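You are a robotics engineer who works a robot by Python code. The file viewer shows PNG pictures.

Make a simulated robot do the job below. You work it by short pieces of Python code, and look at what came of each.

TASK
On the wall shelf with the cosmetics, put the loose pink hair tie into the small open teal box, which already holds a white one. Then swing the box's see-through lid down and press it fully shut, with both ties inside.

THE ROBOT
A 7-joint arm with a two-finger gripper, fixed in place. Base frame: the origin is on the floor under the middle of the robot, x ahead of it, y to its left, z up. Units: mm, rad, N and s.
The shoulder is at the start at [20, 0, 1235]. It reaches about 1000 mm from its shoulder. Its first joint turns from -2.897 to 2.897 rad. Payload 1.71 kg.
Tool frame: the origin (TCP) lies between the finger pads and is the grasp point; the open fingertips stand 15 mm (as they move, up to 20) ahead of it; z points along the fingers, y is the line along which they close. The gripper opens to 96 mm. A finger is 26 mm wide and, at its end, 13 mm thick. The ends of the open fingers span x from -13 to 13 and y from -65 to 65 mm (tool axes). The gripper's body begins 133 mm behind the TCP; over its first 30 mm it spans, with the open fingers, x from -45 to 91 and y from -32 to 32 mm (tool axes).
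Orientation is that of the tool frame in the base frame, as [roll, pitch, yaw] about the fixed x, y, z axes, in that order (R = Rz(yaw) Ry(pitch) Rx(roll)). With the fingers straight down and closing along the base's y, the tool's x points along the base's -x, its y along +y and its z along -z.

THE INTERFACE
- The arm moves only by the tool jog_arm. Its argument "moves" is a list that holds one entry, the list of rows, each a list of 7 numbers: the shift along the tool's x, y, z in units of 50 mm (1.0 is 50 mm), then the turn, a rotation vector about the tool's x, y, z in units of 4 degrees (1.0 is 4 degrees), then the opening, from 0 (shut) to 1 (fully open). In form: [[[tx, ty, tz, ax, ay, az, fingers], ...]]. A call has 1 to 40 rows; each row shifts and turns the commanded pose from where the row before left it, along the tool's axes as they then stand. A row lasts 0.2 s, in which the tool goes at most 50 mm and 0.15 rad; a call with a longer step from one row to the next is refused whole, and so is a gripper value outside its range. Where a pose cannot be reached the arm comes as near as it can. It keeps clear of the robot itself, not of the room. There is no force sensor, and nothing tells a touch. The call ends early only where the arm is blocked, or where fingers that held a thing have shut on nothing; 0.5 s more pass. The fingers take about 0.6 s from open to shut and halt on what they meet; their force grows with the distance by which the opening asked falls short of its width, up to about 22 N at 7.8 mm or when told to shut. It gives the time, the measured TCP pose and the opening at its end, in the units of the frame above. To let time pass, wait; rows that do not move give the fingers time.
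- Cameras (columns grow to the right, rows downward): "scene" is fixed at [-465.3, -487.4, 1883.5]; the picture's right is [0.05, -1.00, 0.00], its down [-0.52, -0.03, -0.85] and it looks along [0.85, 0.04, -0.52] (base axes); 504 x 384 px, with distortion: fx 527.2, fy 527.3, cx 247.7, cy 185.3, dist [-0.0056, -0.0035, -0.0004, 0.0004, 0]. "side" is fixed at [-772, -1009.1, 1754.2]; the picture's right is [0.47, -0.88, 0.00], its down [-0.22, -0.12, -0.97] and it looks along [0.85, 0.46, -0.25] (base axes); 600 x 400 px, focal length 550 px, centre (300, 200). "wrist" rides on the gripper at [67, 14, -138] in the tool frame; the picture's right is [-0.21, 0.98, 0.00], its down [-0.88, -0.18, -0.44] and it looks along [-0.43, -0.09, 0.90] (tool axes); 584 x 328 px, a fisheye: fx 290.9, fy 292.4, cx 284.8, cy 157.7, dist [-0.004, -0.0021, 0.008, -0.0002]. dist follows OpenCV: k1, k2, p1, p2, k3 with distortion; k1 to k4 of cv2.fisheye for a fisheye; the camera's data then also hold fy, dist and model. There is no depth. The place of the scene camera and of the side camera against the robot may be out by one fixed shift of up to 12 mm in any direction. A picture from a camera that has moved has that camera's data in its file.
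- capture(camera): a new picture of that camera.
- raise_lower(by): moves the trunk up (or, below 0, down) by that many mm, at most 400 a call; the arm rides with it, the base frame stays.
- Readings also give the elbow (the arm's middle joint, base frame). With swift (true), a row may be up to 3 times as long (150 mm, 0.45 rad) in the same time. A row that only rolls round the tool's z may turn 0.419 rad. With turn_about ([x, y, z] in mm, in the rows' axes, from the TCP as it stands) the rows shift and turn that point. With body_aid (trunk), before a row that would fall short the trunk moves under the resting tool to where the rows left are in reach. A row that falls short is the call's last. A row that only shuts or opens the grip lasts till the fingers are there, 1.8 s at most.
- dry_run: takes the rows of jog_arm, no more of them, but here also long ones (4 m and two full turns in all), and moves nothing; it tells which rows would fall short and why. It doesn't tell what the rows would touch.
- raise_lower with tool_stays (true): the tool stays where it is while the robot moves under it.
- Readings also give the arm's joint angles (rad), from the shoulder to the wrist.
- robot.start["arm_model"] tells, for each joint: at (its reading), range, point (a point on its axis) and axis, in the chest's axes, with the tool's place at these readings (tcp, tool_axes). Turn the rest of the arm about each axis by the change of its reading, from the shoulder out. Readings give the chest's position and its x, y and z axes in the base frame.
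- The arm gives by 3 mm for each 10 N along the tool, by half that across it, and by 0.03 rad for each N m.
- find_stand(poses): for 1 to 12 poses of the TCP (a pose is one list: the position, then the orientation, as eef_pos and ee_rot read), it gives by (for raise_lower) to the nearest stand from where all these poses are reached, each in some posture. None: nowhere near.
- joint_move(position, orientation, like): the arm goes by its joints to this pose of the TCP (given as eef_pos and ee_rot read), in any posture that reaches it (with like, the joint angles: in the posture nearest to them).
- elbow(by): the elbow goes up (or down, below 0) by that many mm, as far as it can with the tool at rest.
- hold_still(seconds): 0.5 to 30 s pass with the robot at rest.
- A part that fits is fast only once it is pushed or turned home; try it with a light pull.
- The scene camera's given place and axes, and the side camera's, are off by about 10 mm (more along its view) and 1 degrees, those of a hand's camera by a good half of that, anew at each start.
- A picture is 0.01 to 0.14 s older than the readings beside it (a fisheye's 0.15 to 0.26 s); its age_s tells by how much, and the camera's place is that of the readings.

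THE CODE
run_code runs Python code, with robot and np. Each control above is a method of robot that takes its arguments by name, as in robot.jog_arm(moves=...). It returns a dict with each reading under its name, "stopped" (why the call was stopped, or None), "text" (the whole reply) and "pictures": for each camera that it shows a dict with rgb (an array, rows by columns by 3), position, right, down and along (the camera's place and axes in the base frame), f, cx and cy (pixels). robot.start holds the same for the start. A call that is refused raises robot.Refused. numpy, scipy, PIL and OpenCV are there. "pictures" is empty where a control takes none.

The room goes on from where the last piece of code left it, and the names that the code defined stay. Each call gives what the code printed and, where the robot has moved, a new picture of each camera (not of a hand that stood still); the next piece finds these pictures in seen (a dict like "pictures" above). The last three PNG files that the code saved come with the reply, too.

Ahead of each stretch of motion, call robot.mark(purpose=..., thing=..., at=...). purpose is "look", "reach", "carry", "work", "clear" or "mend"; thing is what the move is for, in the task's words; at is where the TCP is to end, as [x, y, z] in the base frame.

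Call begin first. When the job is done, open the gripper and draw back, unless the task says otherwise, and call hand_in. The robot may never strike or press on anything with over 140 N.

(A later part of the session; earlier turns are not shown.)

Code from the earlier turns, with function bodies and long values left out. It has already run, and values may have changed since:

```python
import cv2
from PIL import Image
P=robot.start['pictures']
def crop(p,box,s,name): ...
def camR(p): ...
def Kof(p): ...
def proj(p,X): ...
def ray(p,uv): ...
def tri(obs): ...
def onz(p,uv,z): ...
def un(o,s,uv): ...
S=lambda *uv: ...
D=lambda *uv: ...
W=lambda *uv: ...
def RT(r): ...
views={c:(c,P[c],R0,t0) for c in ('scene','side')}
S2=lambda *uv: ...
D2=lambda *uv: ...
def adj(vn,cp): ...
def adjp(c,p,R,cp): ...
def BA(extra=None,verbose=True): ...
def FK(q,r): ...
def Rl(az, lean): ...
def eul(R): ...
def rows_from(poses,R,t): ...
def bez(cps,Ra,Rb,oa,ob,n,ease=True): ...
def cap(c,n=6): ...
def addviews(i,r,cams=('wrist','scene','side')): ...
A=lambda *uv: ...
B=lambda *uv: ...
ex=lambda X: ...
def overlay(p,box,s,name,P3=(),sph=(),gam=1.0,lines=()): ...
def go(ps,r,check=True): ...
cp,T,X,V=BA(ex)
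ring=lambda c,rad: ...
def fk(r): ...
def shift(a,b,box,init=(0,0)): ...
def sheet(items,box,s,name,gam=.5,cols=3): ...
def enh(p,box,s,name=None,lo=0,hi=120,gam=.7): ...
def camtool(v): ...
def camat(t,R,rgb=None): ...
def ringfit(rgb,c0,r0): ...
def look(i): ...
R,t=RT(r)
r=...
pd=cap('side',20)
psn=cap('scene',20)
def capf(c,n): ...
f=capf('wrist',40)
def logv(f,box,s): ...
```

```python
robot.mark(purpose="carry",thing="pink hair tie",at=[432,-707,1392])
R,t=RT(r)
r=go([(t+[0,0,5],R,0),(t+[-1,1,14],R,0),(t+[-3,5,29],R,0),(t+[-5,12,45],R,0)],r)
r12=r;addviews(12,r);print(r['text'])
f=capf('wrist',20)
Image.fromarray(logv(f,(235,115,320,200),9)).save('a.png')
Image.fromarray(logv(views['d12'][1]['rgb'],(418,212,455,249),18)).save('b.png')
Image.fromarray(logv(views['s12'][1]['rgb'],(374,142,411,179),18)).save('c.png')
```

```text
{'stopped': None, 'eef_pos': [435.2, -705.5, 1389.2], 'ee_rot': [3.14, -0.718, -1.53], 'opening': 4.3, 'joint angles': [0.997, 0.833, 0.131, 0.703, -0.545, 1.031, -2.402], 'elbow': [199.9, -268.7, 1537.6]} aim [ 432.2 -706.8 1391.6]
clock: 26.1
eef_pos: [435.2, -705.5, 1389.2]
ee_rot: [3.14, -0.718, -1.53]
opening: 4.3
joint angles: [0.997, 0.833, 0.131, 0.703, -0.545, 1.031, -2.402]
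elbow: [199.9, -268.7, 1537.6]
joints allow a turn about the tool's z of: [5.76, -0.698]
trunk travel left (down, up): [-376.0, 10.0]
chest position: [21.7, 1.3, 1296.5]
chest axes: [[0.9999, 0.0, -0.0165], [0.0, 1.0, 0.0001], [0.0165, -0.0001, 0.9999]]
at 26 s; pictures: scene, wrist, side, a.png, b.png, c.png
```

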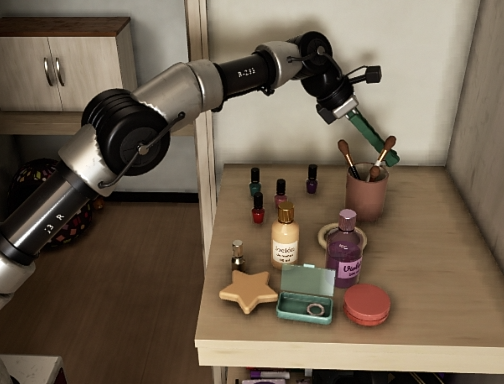

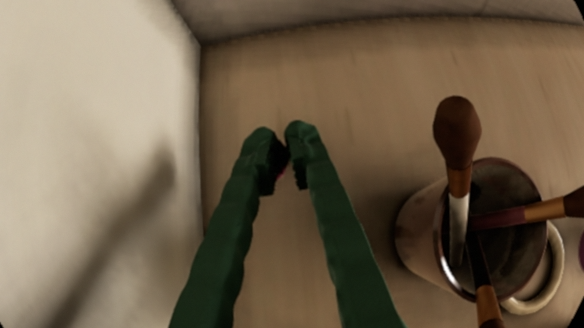

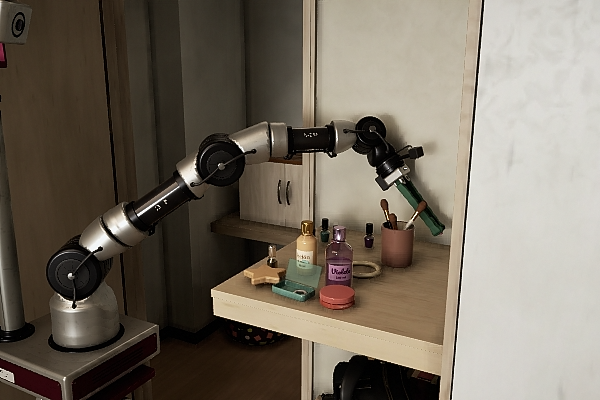

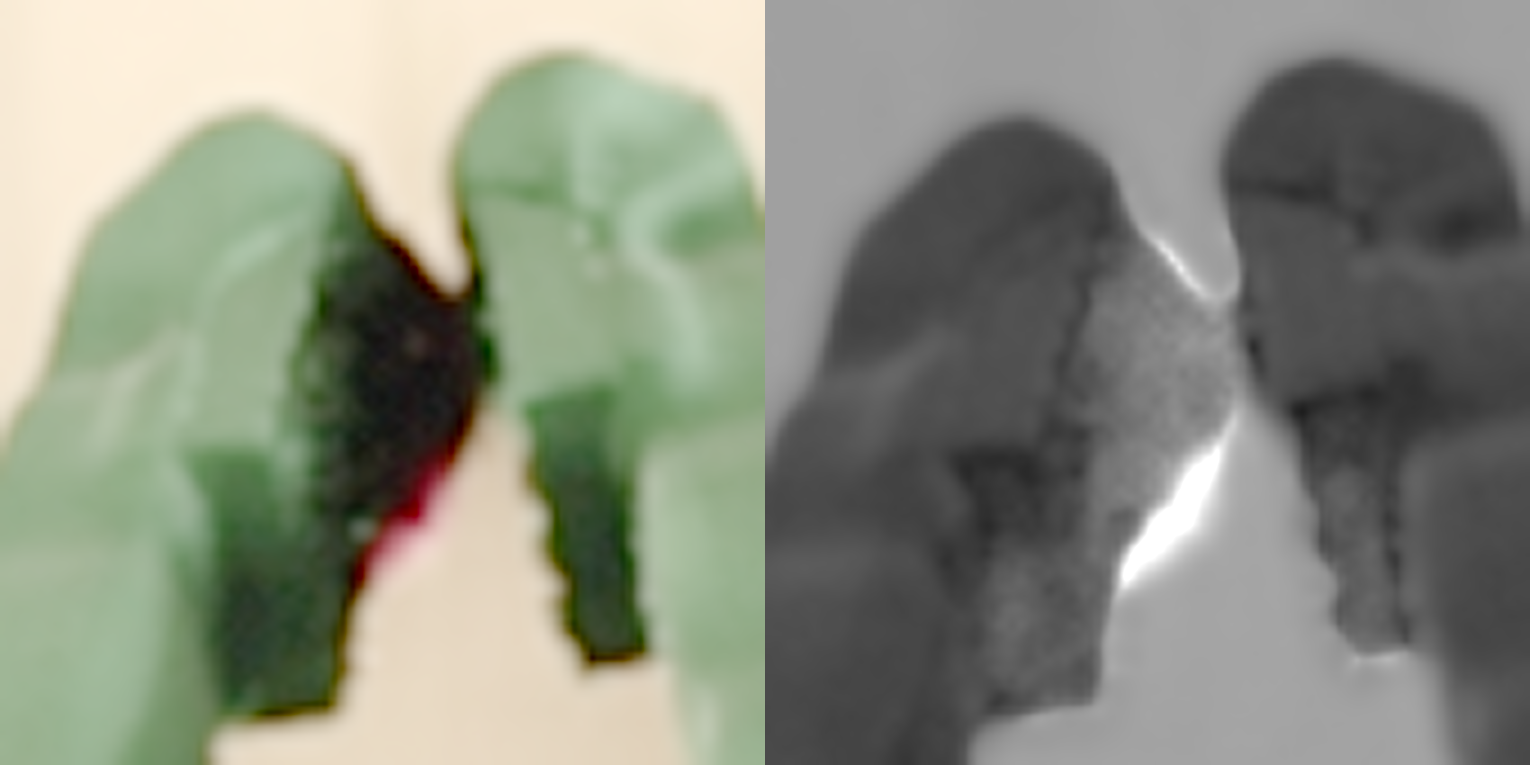

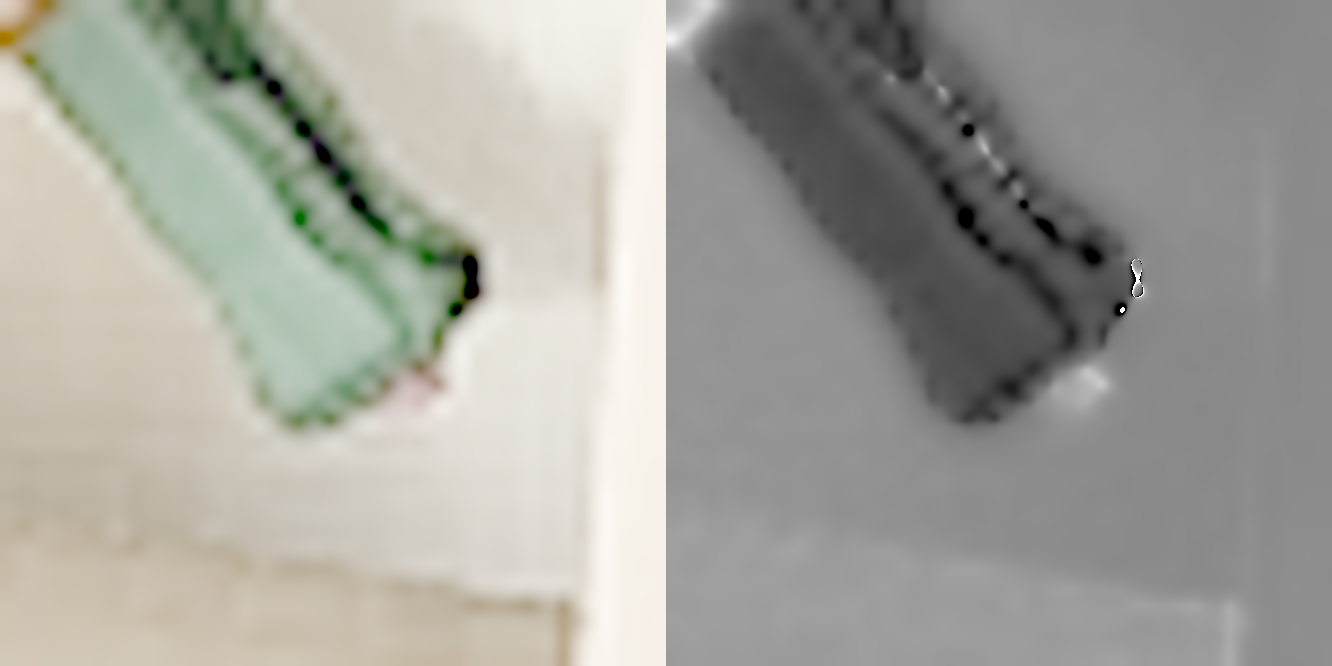

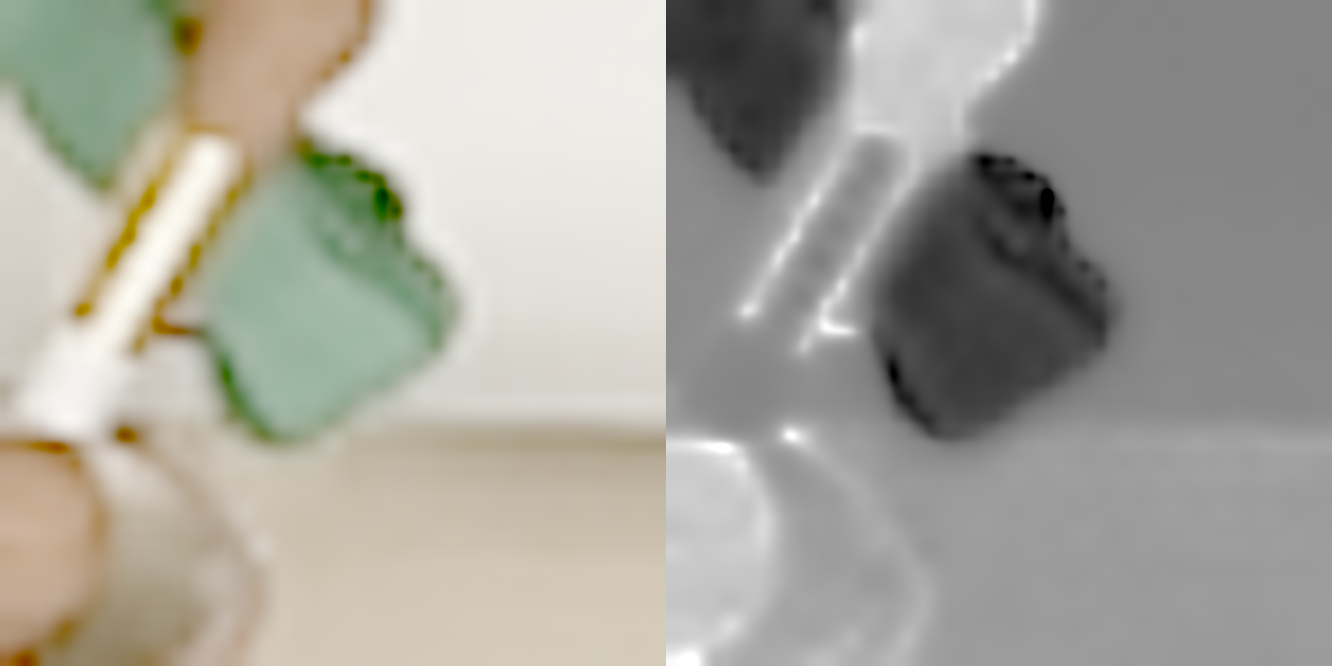

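```python
V={v:adj(v,cp) for v in views}
enh(views['s12'][1],(268,255,344,331),13,'a.png',hi=230,gam=.8)
enh(views['d12'][1],(266,252,328,308),16,'b.png',hi=230,gam=.8)
enh(P['wrist'],(64,32,140,108),13,'c.png',hi=230,gam=.8)
```

```text
at 26 s; pictures: a.png, b.png, c.png
```

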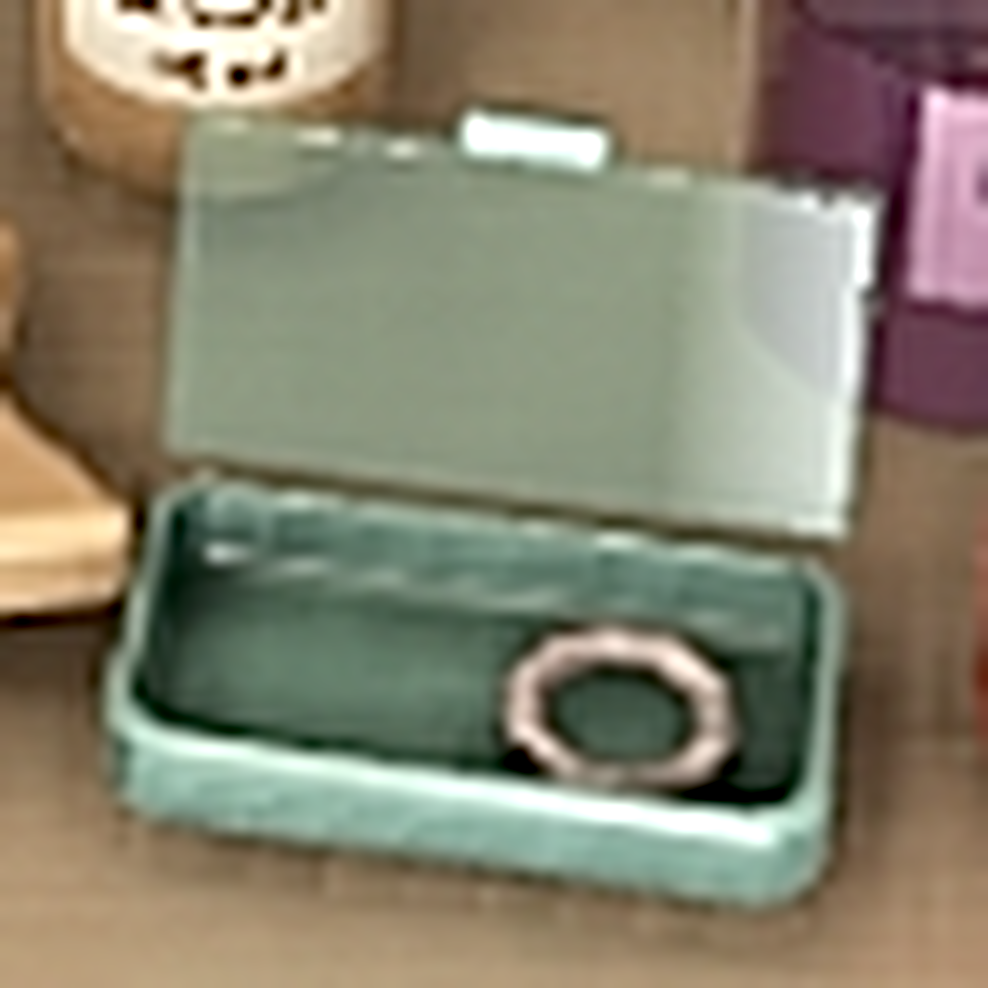

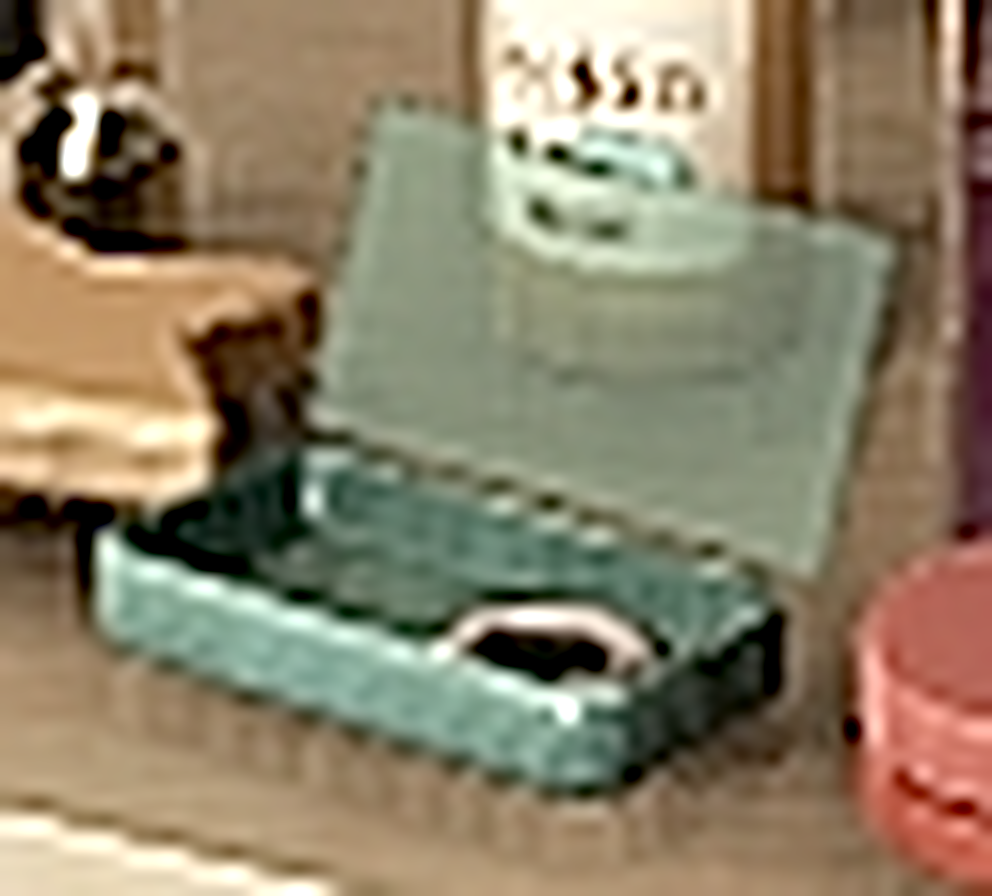

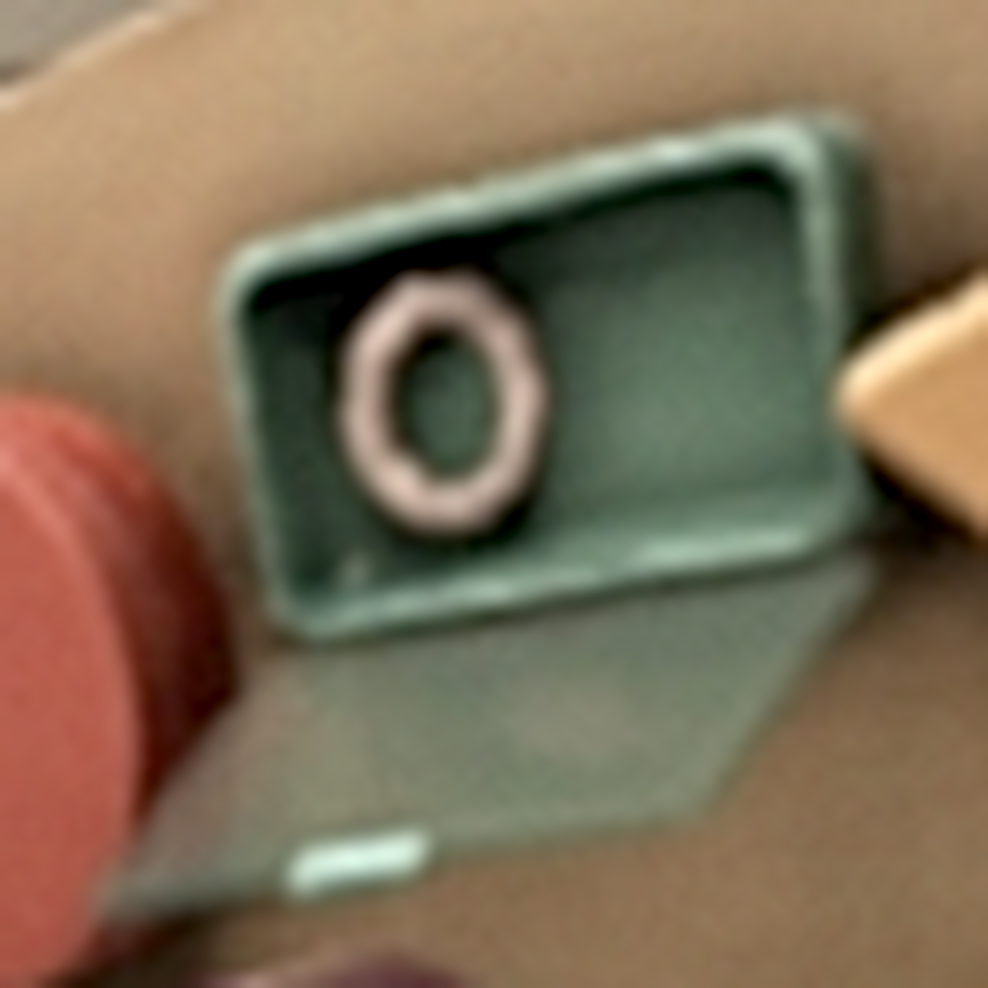

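```python
a_=lambda *uv:un((268,255),13,uv);b_=lambda *uv:un((266,252),16,uv);c_=lambda *uv:un((64,32),13,uv)
bx={'FL':(a_(108,728),b_(88,536),c_(812,122)),'FR':(a_(815,833),b_(585,716),c_(218,268)),'BL':(a_(172,478),b_(300,442),c_(842,532)),'BR':(a_(840,568),b_(790,588),c_(285,628)),
'HL':(a_(168,447),b_(312,415),c_(875,562)),'HR':(a_(846,535),b_(812,575),None),'TL':(a_(190,120),b_(378,100),c_(700,815)),'TR':(a_(880,198),b_(895,235),c_(90,915)),'tab':(a_(535,140),b_(632,160),c_(358,865))}
BX={}
for k,v in bx.items():
    BX[k],e=tri([(V[c],uv) for c,uv in zip(('scene','side','w0'),v) if uv is not None]);print(k,BX[k],e)
u=(BX['FL']-BX['FR']+BX['BL']-BX['BR']);u[2]=0;u/=np.linalg.norm(u);n_=np.array([u[1],-u[0],0]);bc=np.mean([BX[k] for k in('FL','FR','BL','BR')],0)
print(bc,u,n_,np.degrees(np.arctan2(n_[1],n_[0])))
for k in BX: print(k,np.array([(BX[k]-bc)@n_,(BX[k]-bc)@u,BX[k][2]]))
print('white',(X['white']-bc)@n_,(X['white']-bc)@u)
azb=np.degrees(np.arctan2(n_[1],n_[0]))+180
from scipy.interpolate import PchipInterpolator as PC
def spline(keys,n):
    ks=np.array([k[0] for k in keys],float);vals=np.array([np.r_[k[1],k[2],k[3],k[4]] for k in keys]);f=PC(ks,vals)
    out=[]
    for s in np.linspace(ks[0],ks[-1],n+1)[1:]:
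        v=f(s);out.append((v[:3],Rl(v[3],v[4]),v[5]))
    return out
R,t=RT(r)
above=bc+u*13+n_*0;above[2]=1385
ps=spline([(0,t,-87.7,41.1,0),(2,[430,-675,1430],-88,41,0),(5,[412,-605,1490],-93,40,0),(8,[325,-545,1510],-118,34,0),(11,[215,-525,1505],-150,25,0),(14,[112,-518,1485],-178,16,0),(16,np.r_[above[:2],1440],azb-360,12,0),(19,above,azb-360,12,0)],21)
rows=np.array(rows_from(ps,R,t));print(np.linalg.norm(rows[:,:3],axis=1)*50,np.linalg.norm(rows[:,3:6],axis=1)*4)
print(robot.dry_run(moves=[rows.tolist()])['text'])
```

```text
FL [  69.96 -492.12 1333.55] [array([-0.1, -0.1]), array([0. , 0.1]), array([-0.1, -0. ])]
FR [  57.39 -567.33 1332.39] [array([-0.1,  0.3]), array([ 0.5, -0.4]), array([ 0.4, -0.5])]
BL [ 108.14 -500.01 1334.38] [array([ 0.3, -0.1]), array([ 0.3, -0.3]), array([ 0.7, -0.8])]
BR [  96.06 -573.08 1334.07] [array([-0.3,  0.1]), array([0.1, 0. ]), array([-0.1,  0.1])]
HL [ 112.5  -498.62 1335.16] [array([-0.3, -0.2]), array([0.1, 0.1]), array([-0.2, -0.1])]
HR [  99.99 -574.15 1334.89] [array([-0.2,  0.3]), array([ 0.2, -0.2])]
TL [ 126.2  -500.87 1372.49] [array([-0.1, -0.6]), array([0.4, 0. ]), array([ 0.4, -1. ])]
TR [ 114.22 -577.03 1372.86] [array([ 0.2, -0.3]), array([-0.,  0.]), array([ 0.2, -0.3])]
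tab [ 119.76 -539.36 1374.53] [array([0.2, 0.2]), array([ 0.2, -0.4]), array([ 0.5, -0.4])]
[  82.89 -533.14 1333.6 ] [0.16 0.99 0.  ] [ 0.99 -0.16  0.  ] -9.436346765558564
FL [ -19.48   38.34 1333.55]
FR [ -19.54  -37.91 1332.39]
BL [  19.48   36.82 1334.38]
BR [  19.54  -37.24 1334.07]
HL [  23.55   38.9  1335.16]
HR [  23.59  -37.65 1334.89]
TL [  37.44   38.93 1372.49]
TR [  38.1   -38.16 1372.86]
tab [  37.39   -0.09 1374.53]
white 0.47051942210522857 -15.431178359910664
[22.3  23.79 26.9  30.59 29.09 25.24 32.54 36.63 33.33 33.06 34.86 34.13 34.28 35.6  30.25 22.31 26.68 20.96 17.64 16.49 15.1 ] [ 0.1   0.19  0.53  1.33  2.01  3.09  6.9   9.18  9.22  9.74 10.46 10.14  9.58  9.46  8.47  7.17  6.56  1.79  0.    0.    0.  ]
every row is in reach
at 26 s; pictures: scene, wrist, side
```

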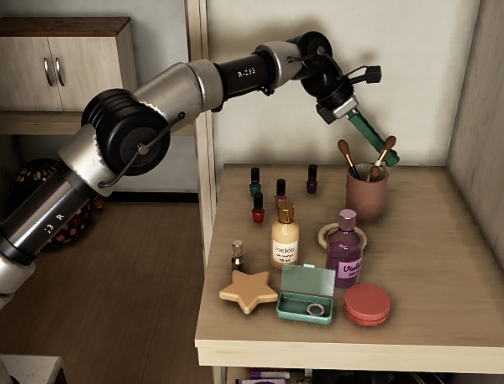

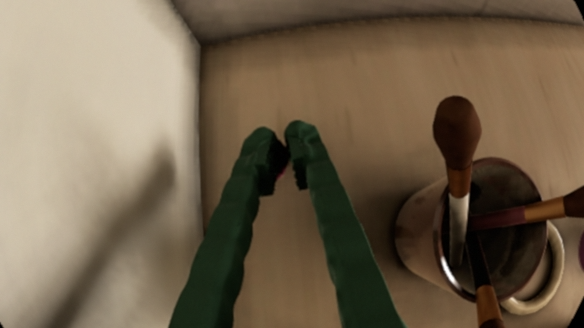

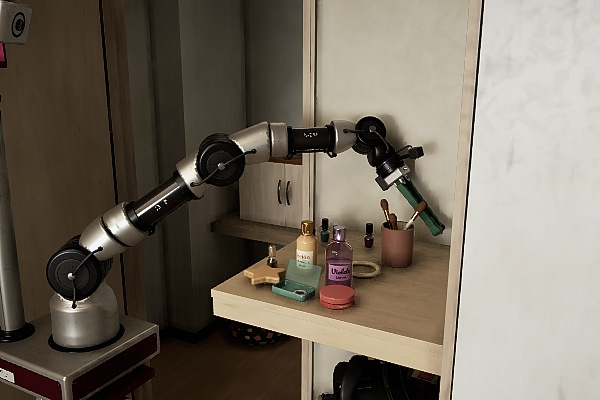

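```python
above=bc+u*22;above[2]=1380
robot.mark(purpose="carry",thing="pink hair tie",at=[float(v) for v in above])
ps=spline([(0,t,-87.7,41.1,0),(2,[431,-675,1430],-88,41,0),(5,[412,-605,1495],-94,40,0),(8,[325,-545,1512],-120,35,0),(11,[212,-522,1505],-150,29,0),(14,[110,-513,1480],-178,25,0),(16,np.r_[above[:2],1435],azb-360,24,0),(19,above,azb-360,24,0)],27)
r=go(ps,r)
r13=r;addviews(13,r);print(fk(r)[0],r['chest position'])
V={v:adj(v,cp) for v in views}
BL_=[[BX[k] for k in('FL','FR','BR','BL','FL')],[BX[k] for k in('HL','HR','TR','TL','HL')],ring(X['white'],10.3)]
overlay(V['w13'],(150,90,380,260),5,'a.png',[],[],.7,BL_)
enh(views['s13'][1],(255,235,345,331),10,'b.png',hi=230,gam=.8)
enh(views['d13'][1],(256,242,328,308),14,'c.png',hi=230,gam=.8)
```

```text
{'stopped': None, 'eef_pos': [85.5, -512.0, 1378.0], 'ee_rot': [3.141, -0.419, 2.979], 'opening': 4.3, 'joint angles': [1.122, 0.459, -0.286, 1.316, -0.253, 1.527, -1.197], 'elbow': [102.9, -196.0, 1637.8]} aim [  86.5  -511.44 1380.  ]
[  87.18 -512.28 1379.24] [21.4, -0.2, 1296.8]
at 32 s; pictures: scene, wrist, side, a.png, b.png, c.png
```

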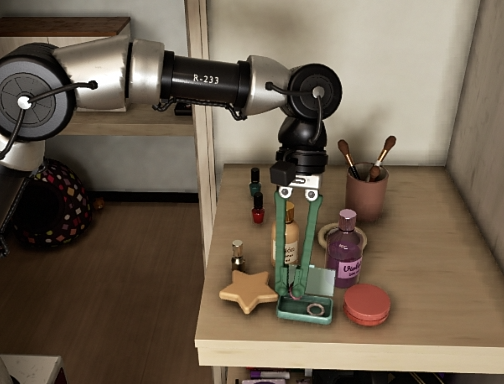

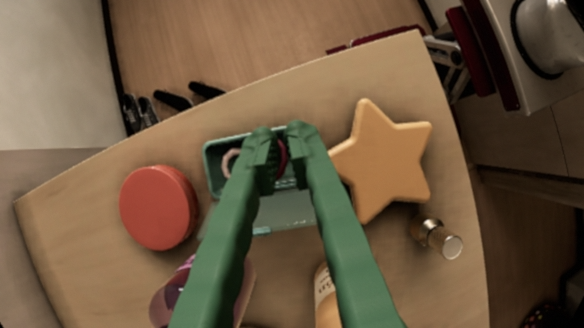

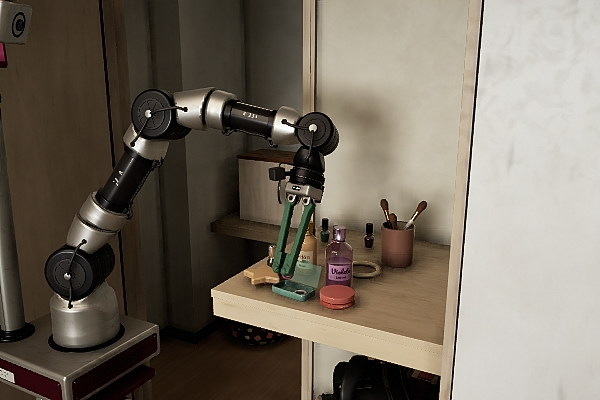

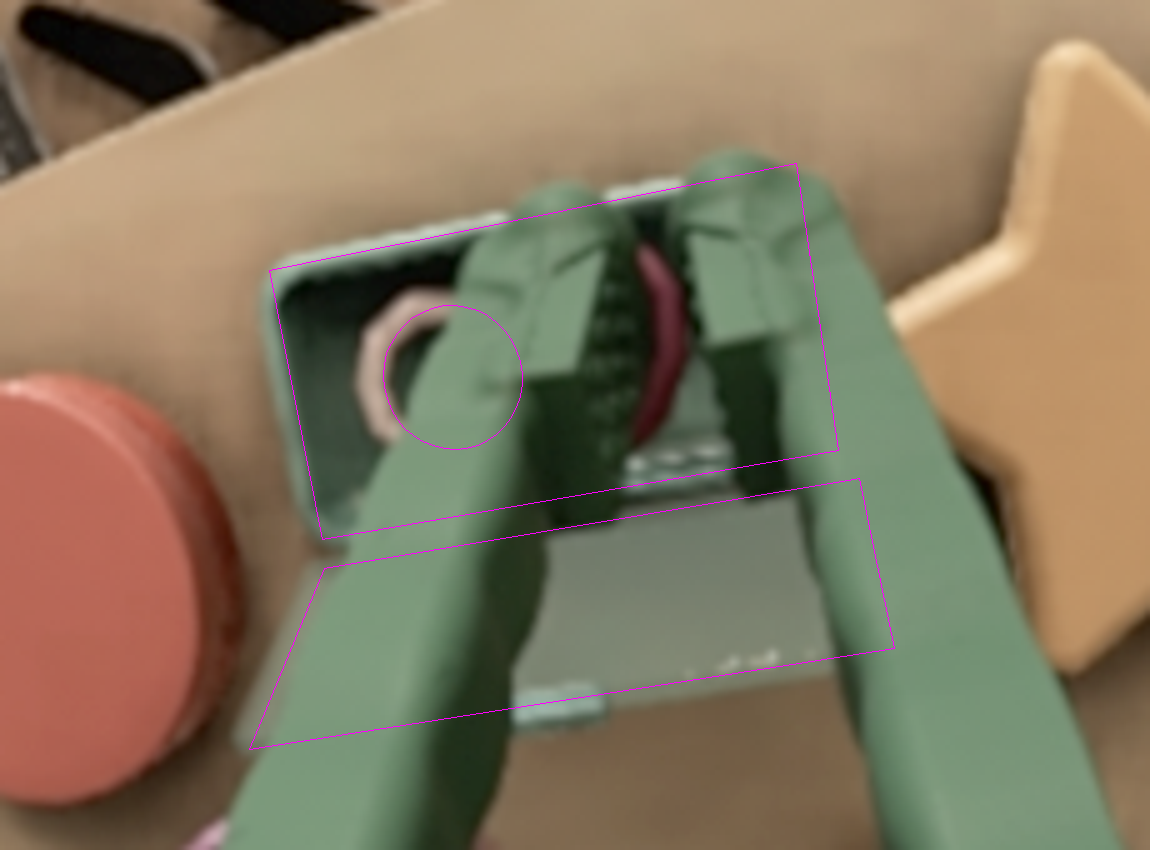

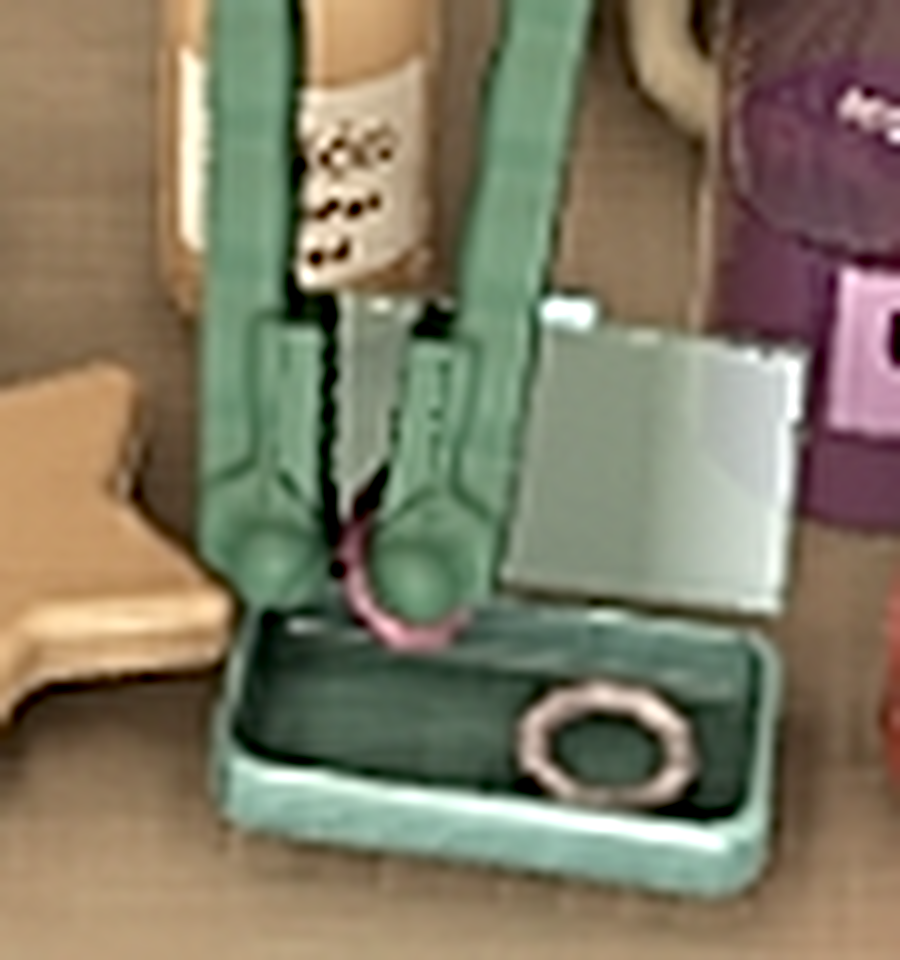

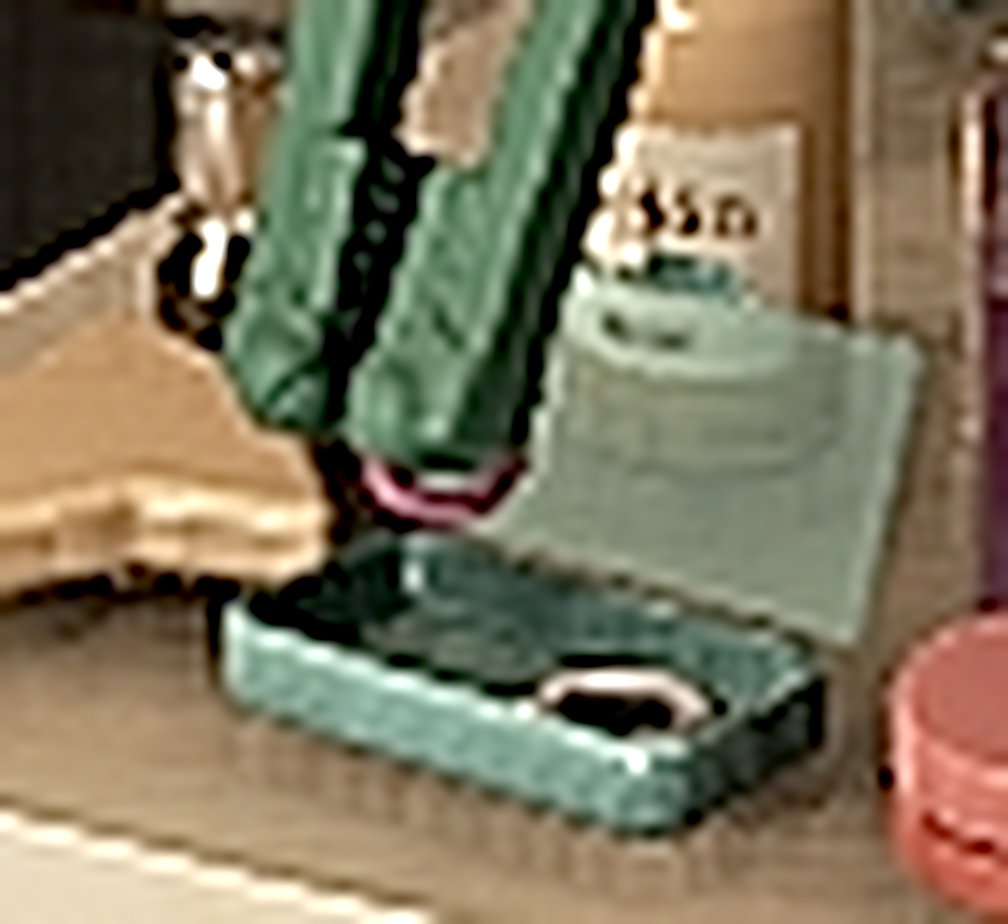

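```python
R,t=RT(r)
g=t+[0.3,0.8,-21.5]
robot.mark(purpose="carry",thing="pink hair tie",at=[float(v) for v in g])
r=go(bez([t,g],R,R,0,0,3)+[(g,R,0),(g+u*1.5,R,17),(g+u*1.5,R,17)],r)
r14=r;addviews(14,r);print(fk(r)[0],r['chest position'])
V={v:adj(v,cp) for v in views}
overlay(V['w14'],(150,90,380,260),5,'a.png',[],[],.7)
enh(views['s14'][1],(255,235,345,331),10,'b.png',hi=230,gam=.8)
enh(views['d14'][1],(256,242,328,308),14,'c.png',hi=230,gam=.8)
```

```text
{'stopped': None, 'eef_pos': [86.3, -509.1, 1356.8], 'ee_rot': [3.141, -0.412, 2.98], 'opening': 16.8, 'joint angles': [1.121, 0.459, -0.284, 1.379, -0.246, 1.466, -1.18], 'elbow': [102.9, -196.0, 1637.8]} aim [  86.05 -509.72 1356.5 ]
[  87.03 -509.97 1357.22] [21.6, 0.2, 1296.8]
at 34 s; pictures: scene, wrist, side, a.png, b.png, c.png
```

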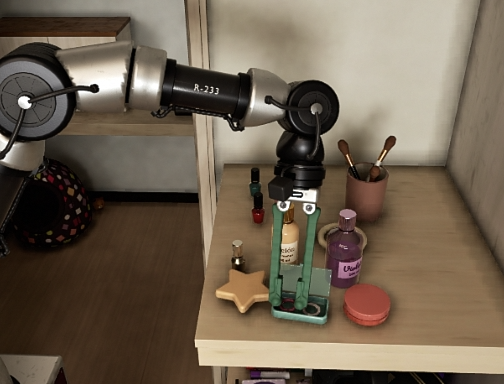

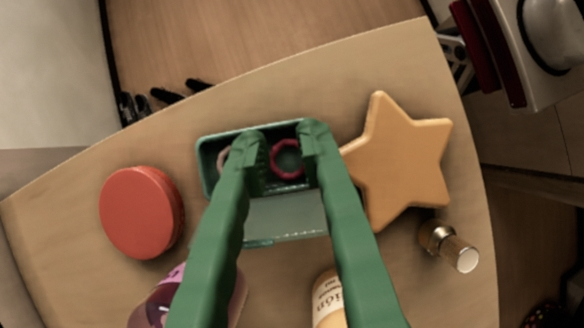

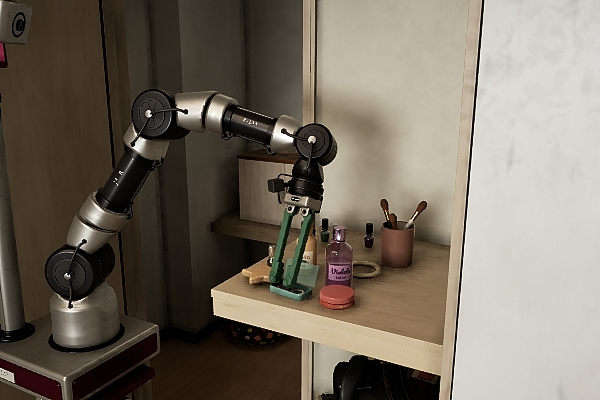

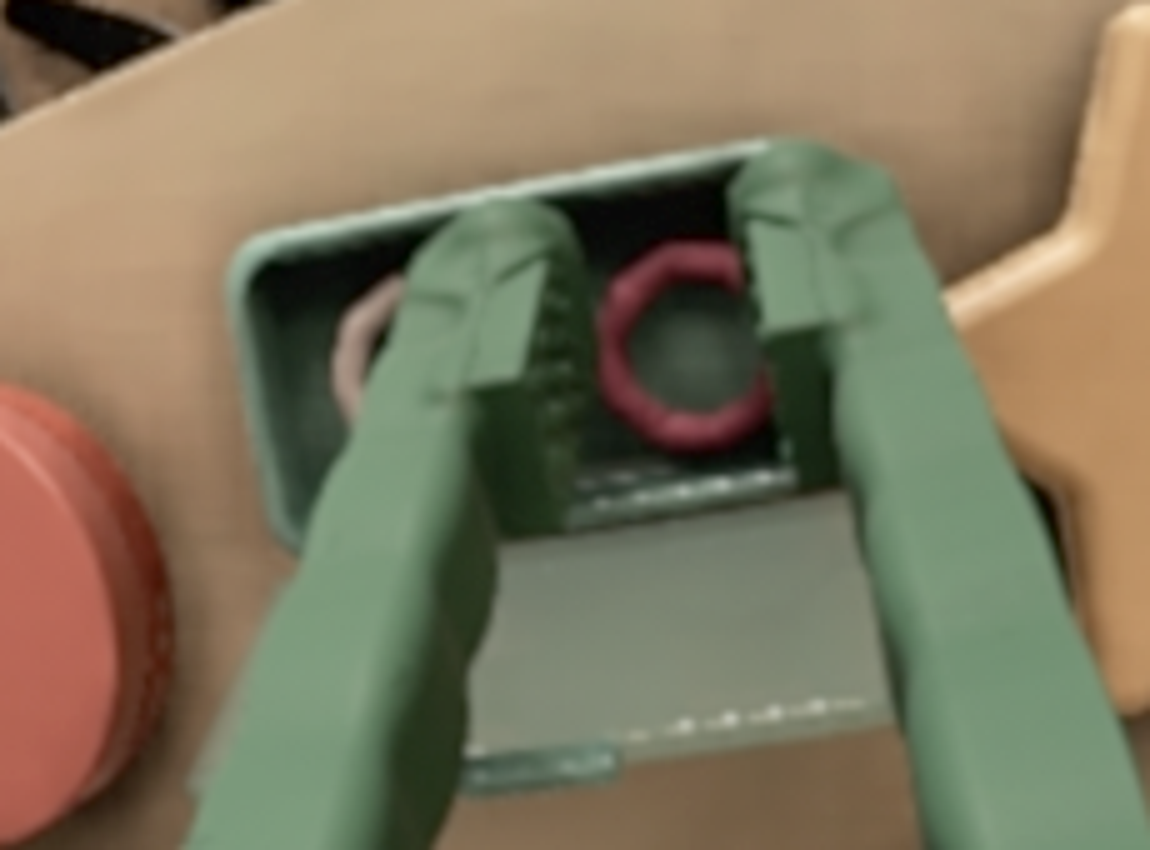

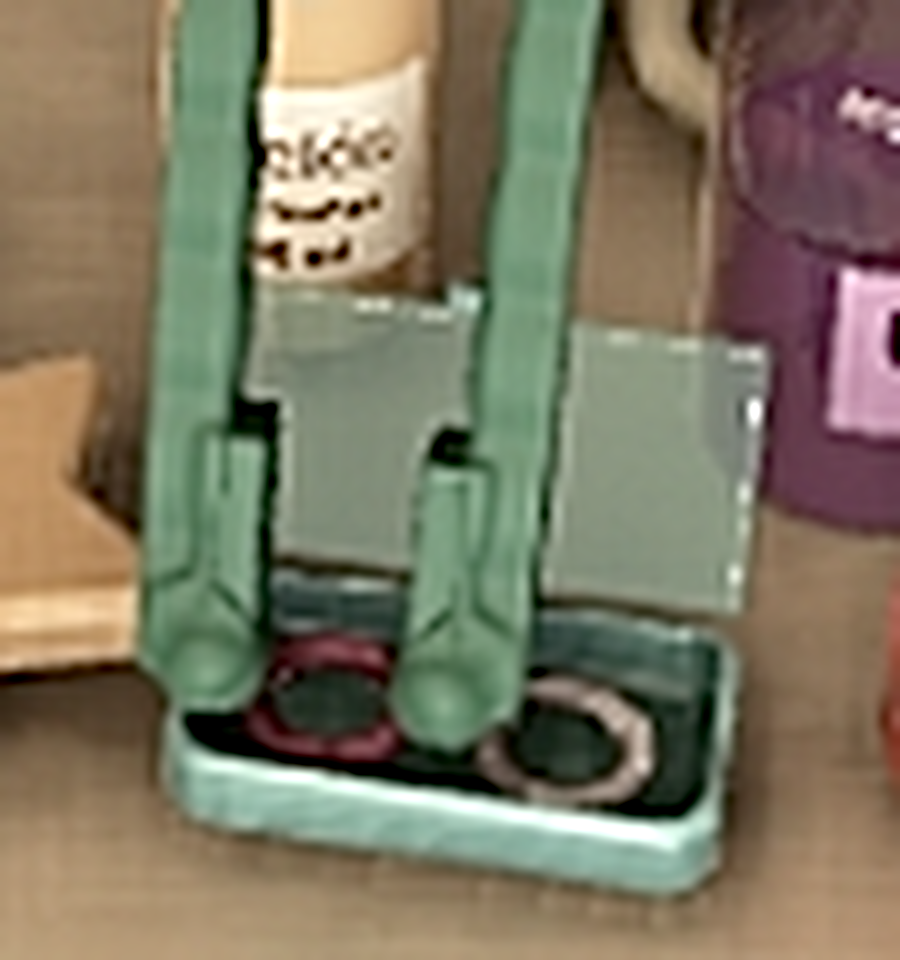

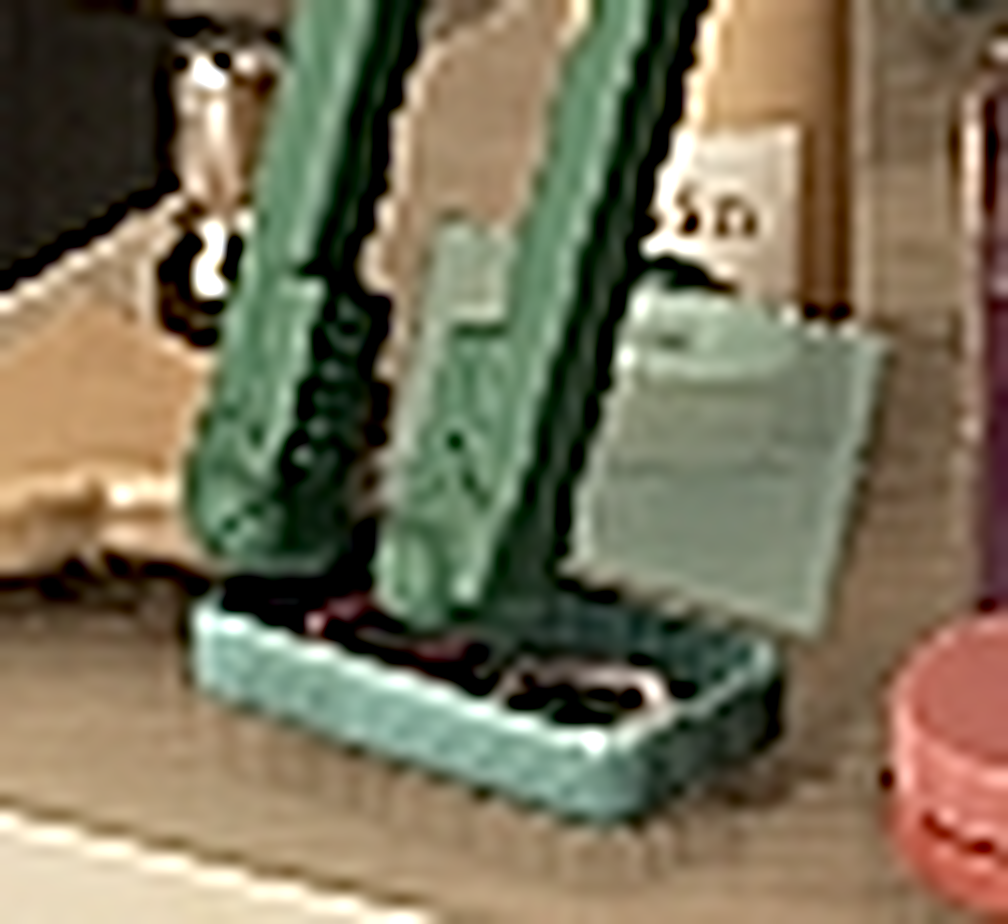

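```python
sh=shift(views['s13'][1],views['s14'][1],(318,292,338,326),(-4,0))[1];uv=proj(V['scene'],BX['FR'])[0];dR_=onz(V['scene'],uv+sh,BX['FR'][2])-BX['FR']
sh=shift(views['s13'][1],views['s14'][1],(274,310,295,322),(-4,0))[1];uv=proj(V['scene'],BX['FL'])[0];dL_=onz(V['scene'],uv+sh,BX['FL'][2])-BX['FL'];print(dR_,dL_)
bc2=bc+dR_
Bp=lambda n,uu,z:np.r_[(bc2+n*n_+uu*u)[:2],z]
R,t=RT(r);az=azb-360
end=Bp(56,1.5,1381)
robot.mark(purpose="reach",thing="see-through lid",at=[float(v) for v in end])
ps=spline([(0,t,az,23.6,17),(1,t+[0,0,12],az,23,17),(3,Bp(4,12,1398),az,16,0),(5,Bp(32,4,1413),az,7,0),(7,Bp(56,1.5,1404),az,1,0),(9,end,az,0,0)],10)
ps=[(p,R_,17 if i<2 else 0) for i,(p,R_,o) in enumerate(ps)]
r=go(ps,r)
r15=r;addviews(15,r);print(fk(r)[0],r['chest position'])
V={v:adj(v,cp) for v in views}
BL2=[[p+dR_ for p in L] for L in BL_]
overlay(V['w15'],(150,40,380,210),5,'a.png',[],[],.7,BL2)
overlay(V['s15'],(255,235,345,331),10,'b.png',[],[],.7,BL2)
overlay(V['d15'],(256,242,328,308),14,'c.png',[],[],.7,BL2)
```

```text
[0.36 5.93 0.  ] [0.93 6.16 0.  ]
{'stopped': None, 'eef_pos': [138.8, -535.4, 1379.8], 'ee_rot': [-3.14, -0.003, 2.974], 'opening': 0.0, 'joint angles': [1.267, 0.436, -0.206, 1.274, 0.099, 1.436, -1.3], 'elbow': [74.0, -193.3, 1647.3]} aim [ 138.73 -534.91 1381.  ]
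[ 139.21 -535.98 1381.33] [21.4, 0.3, 1296.8]
at 36 s; pictures: scene, wrist, side, a.png, b.png, c.png
```

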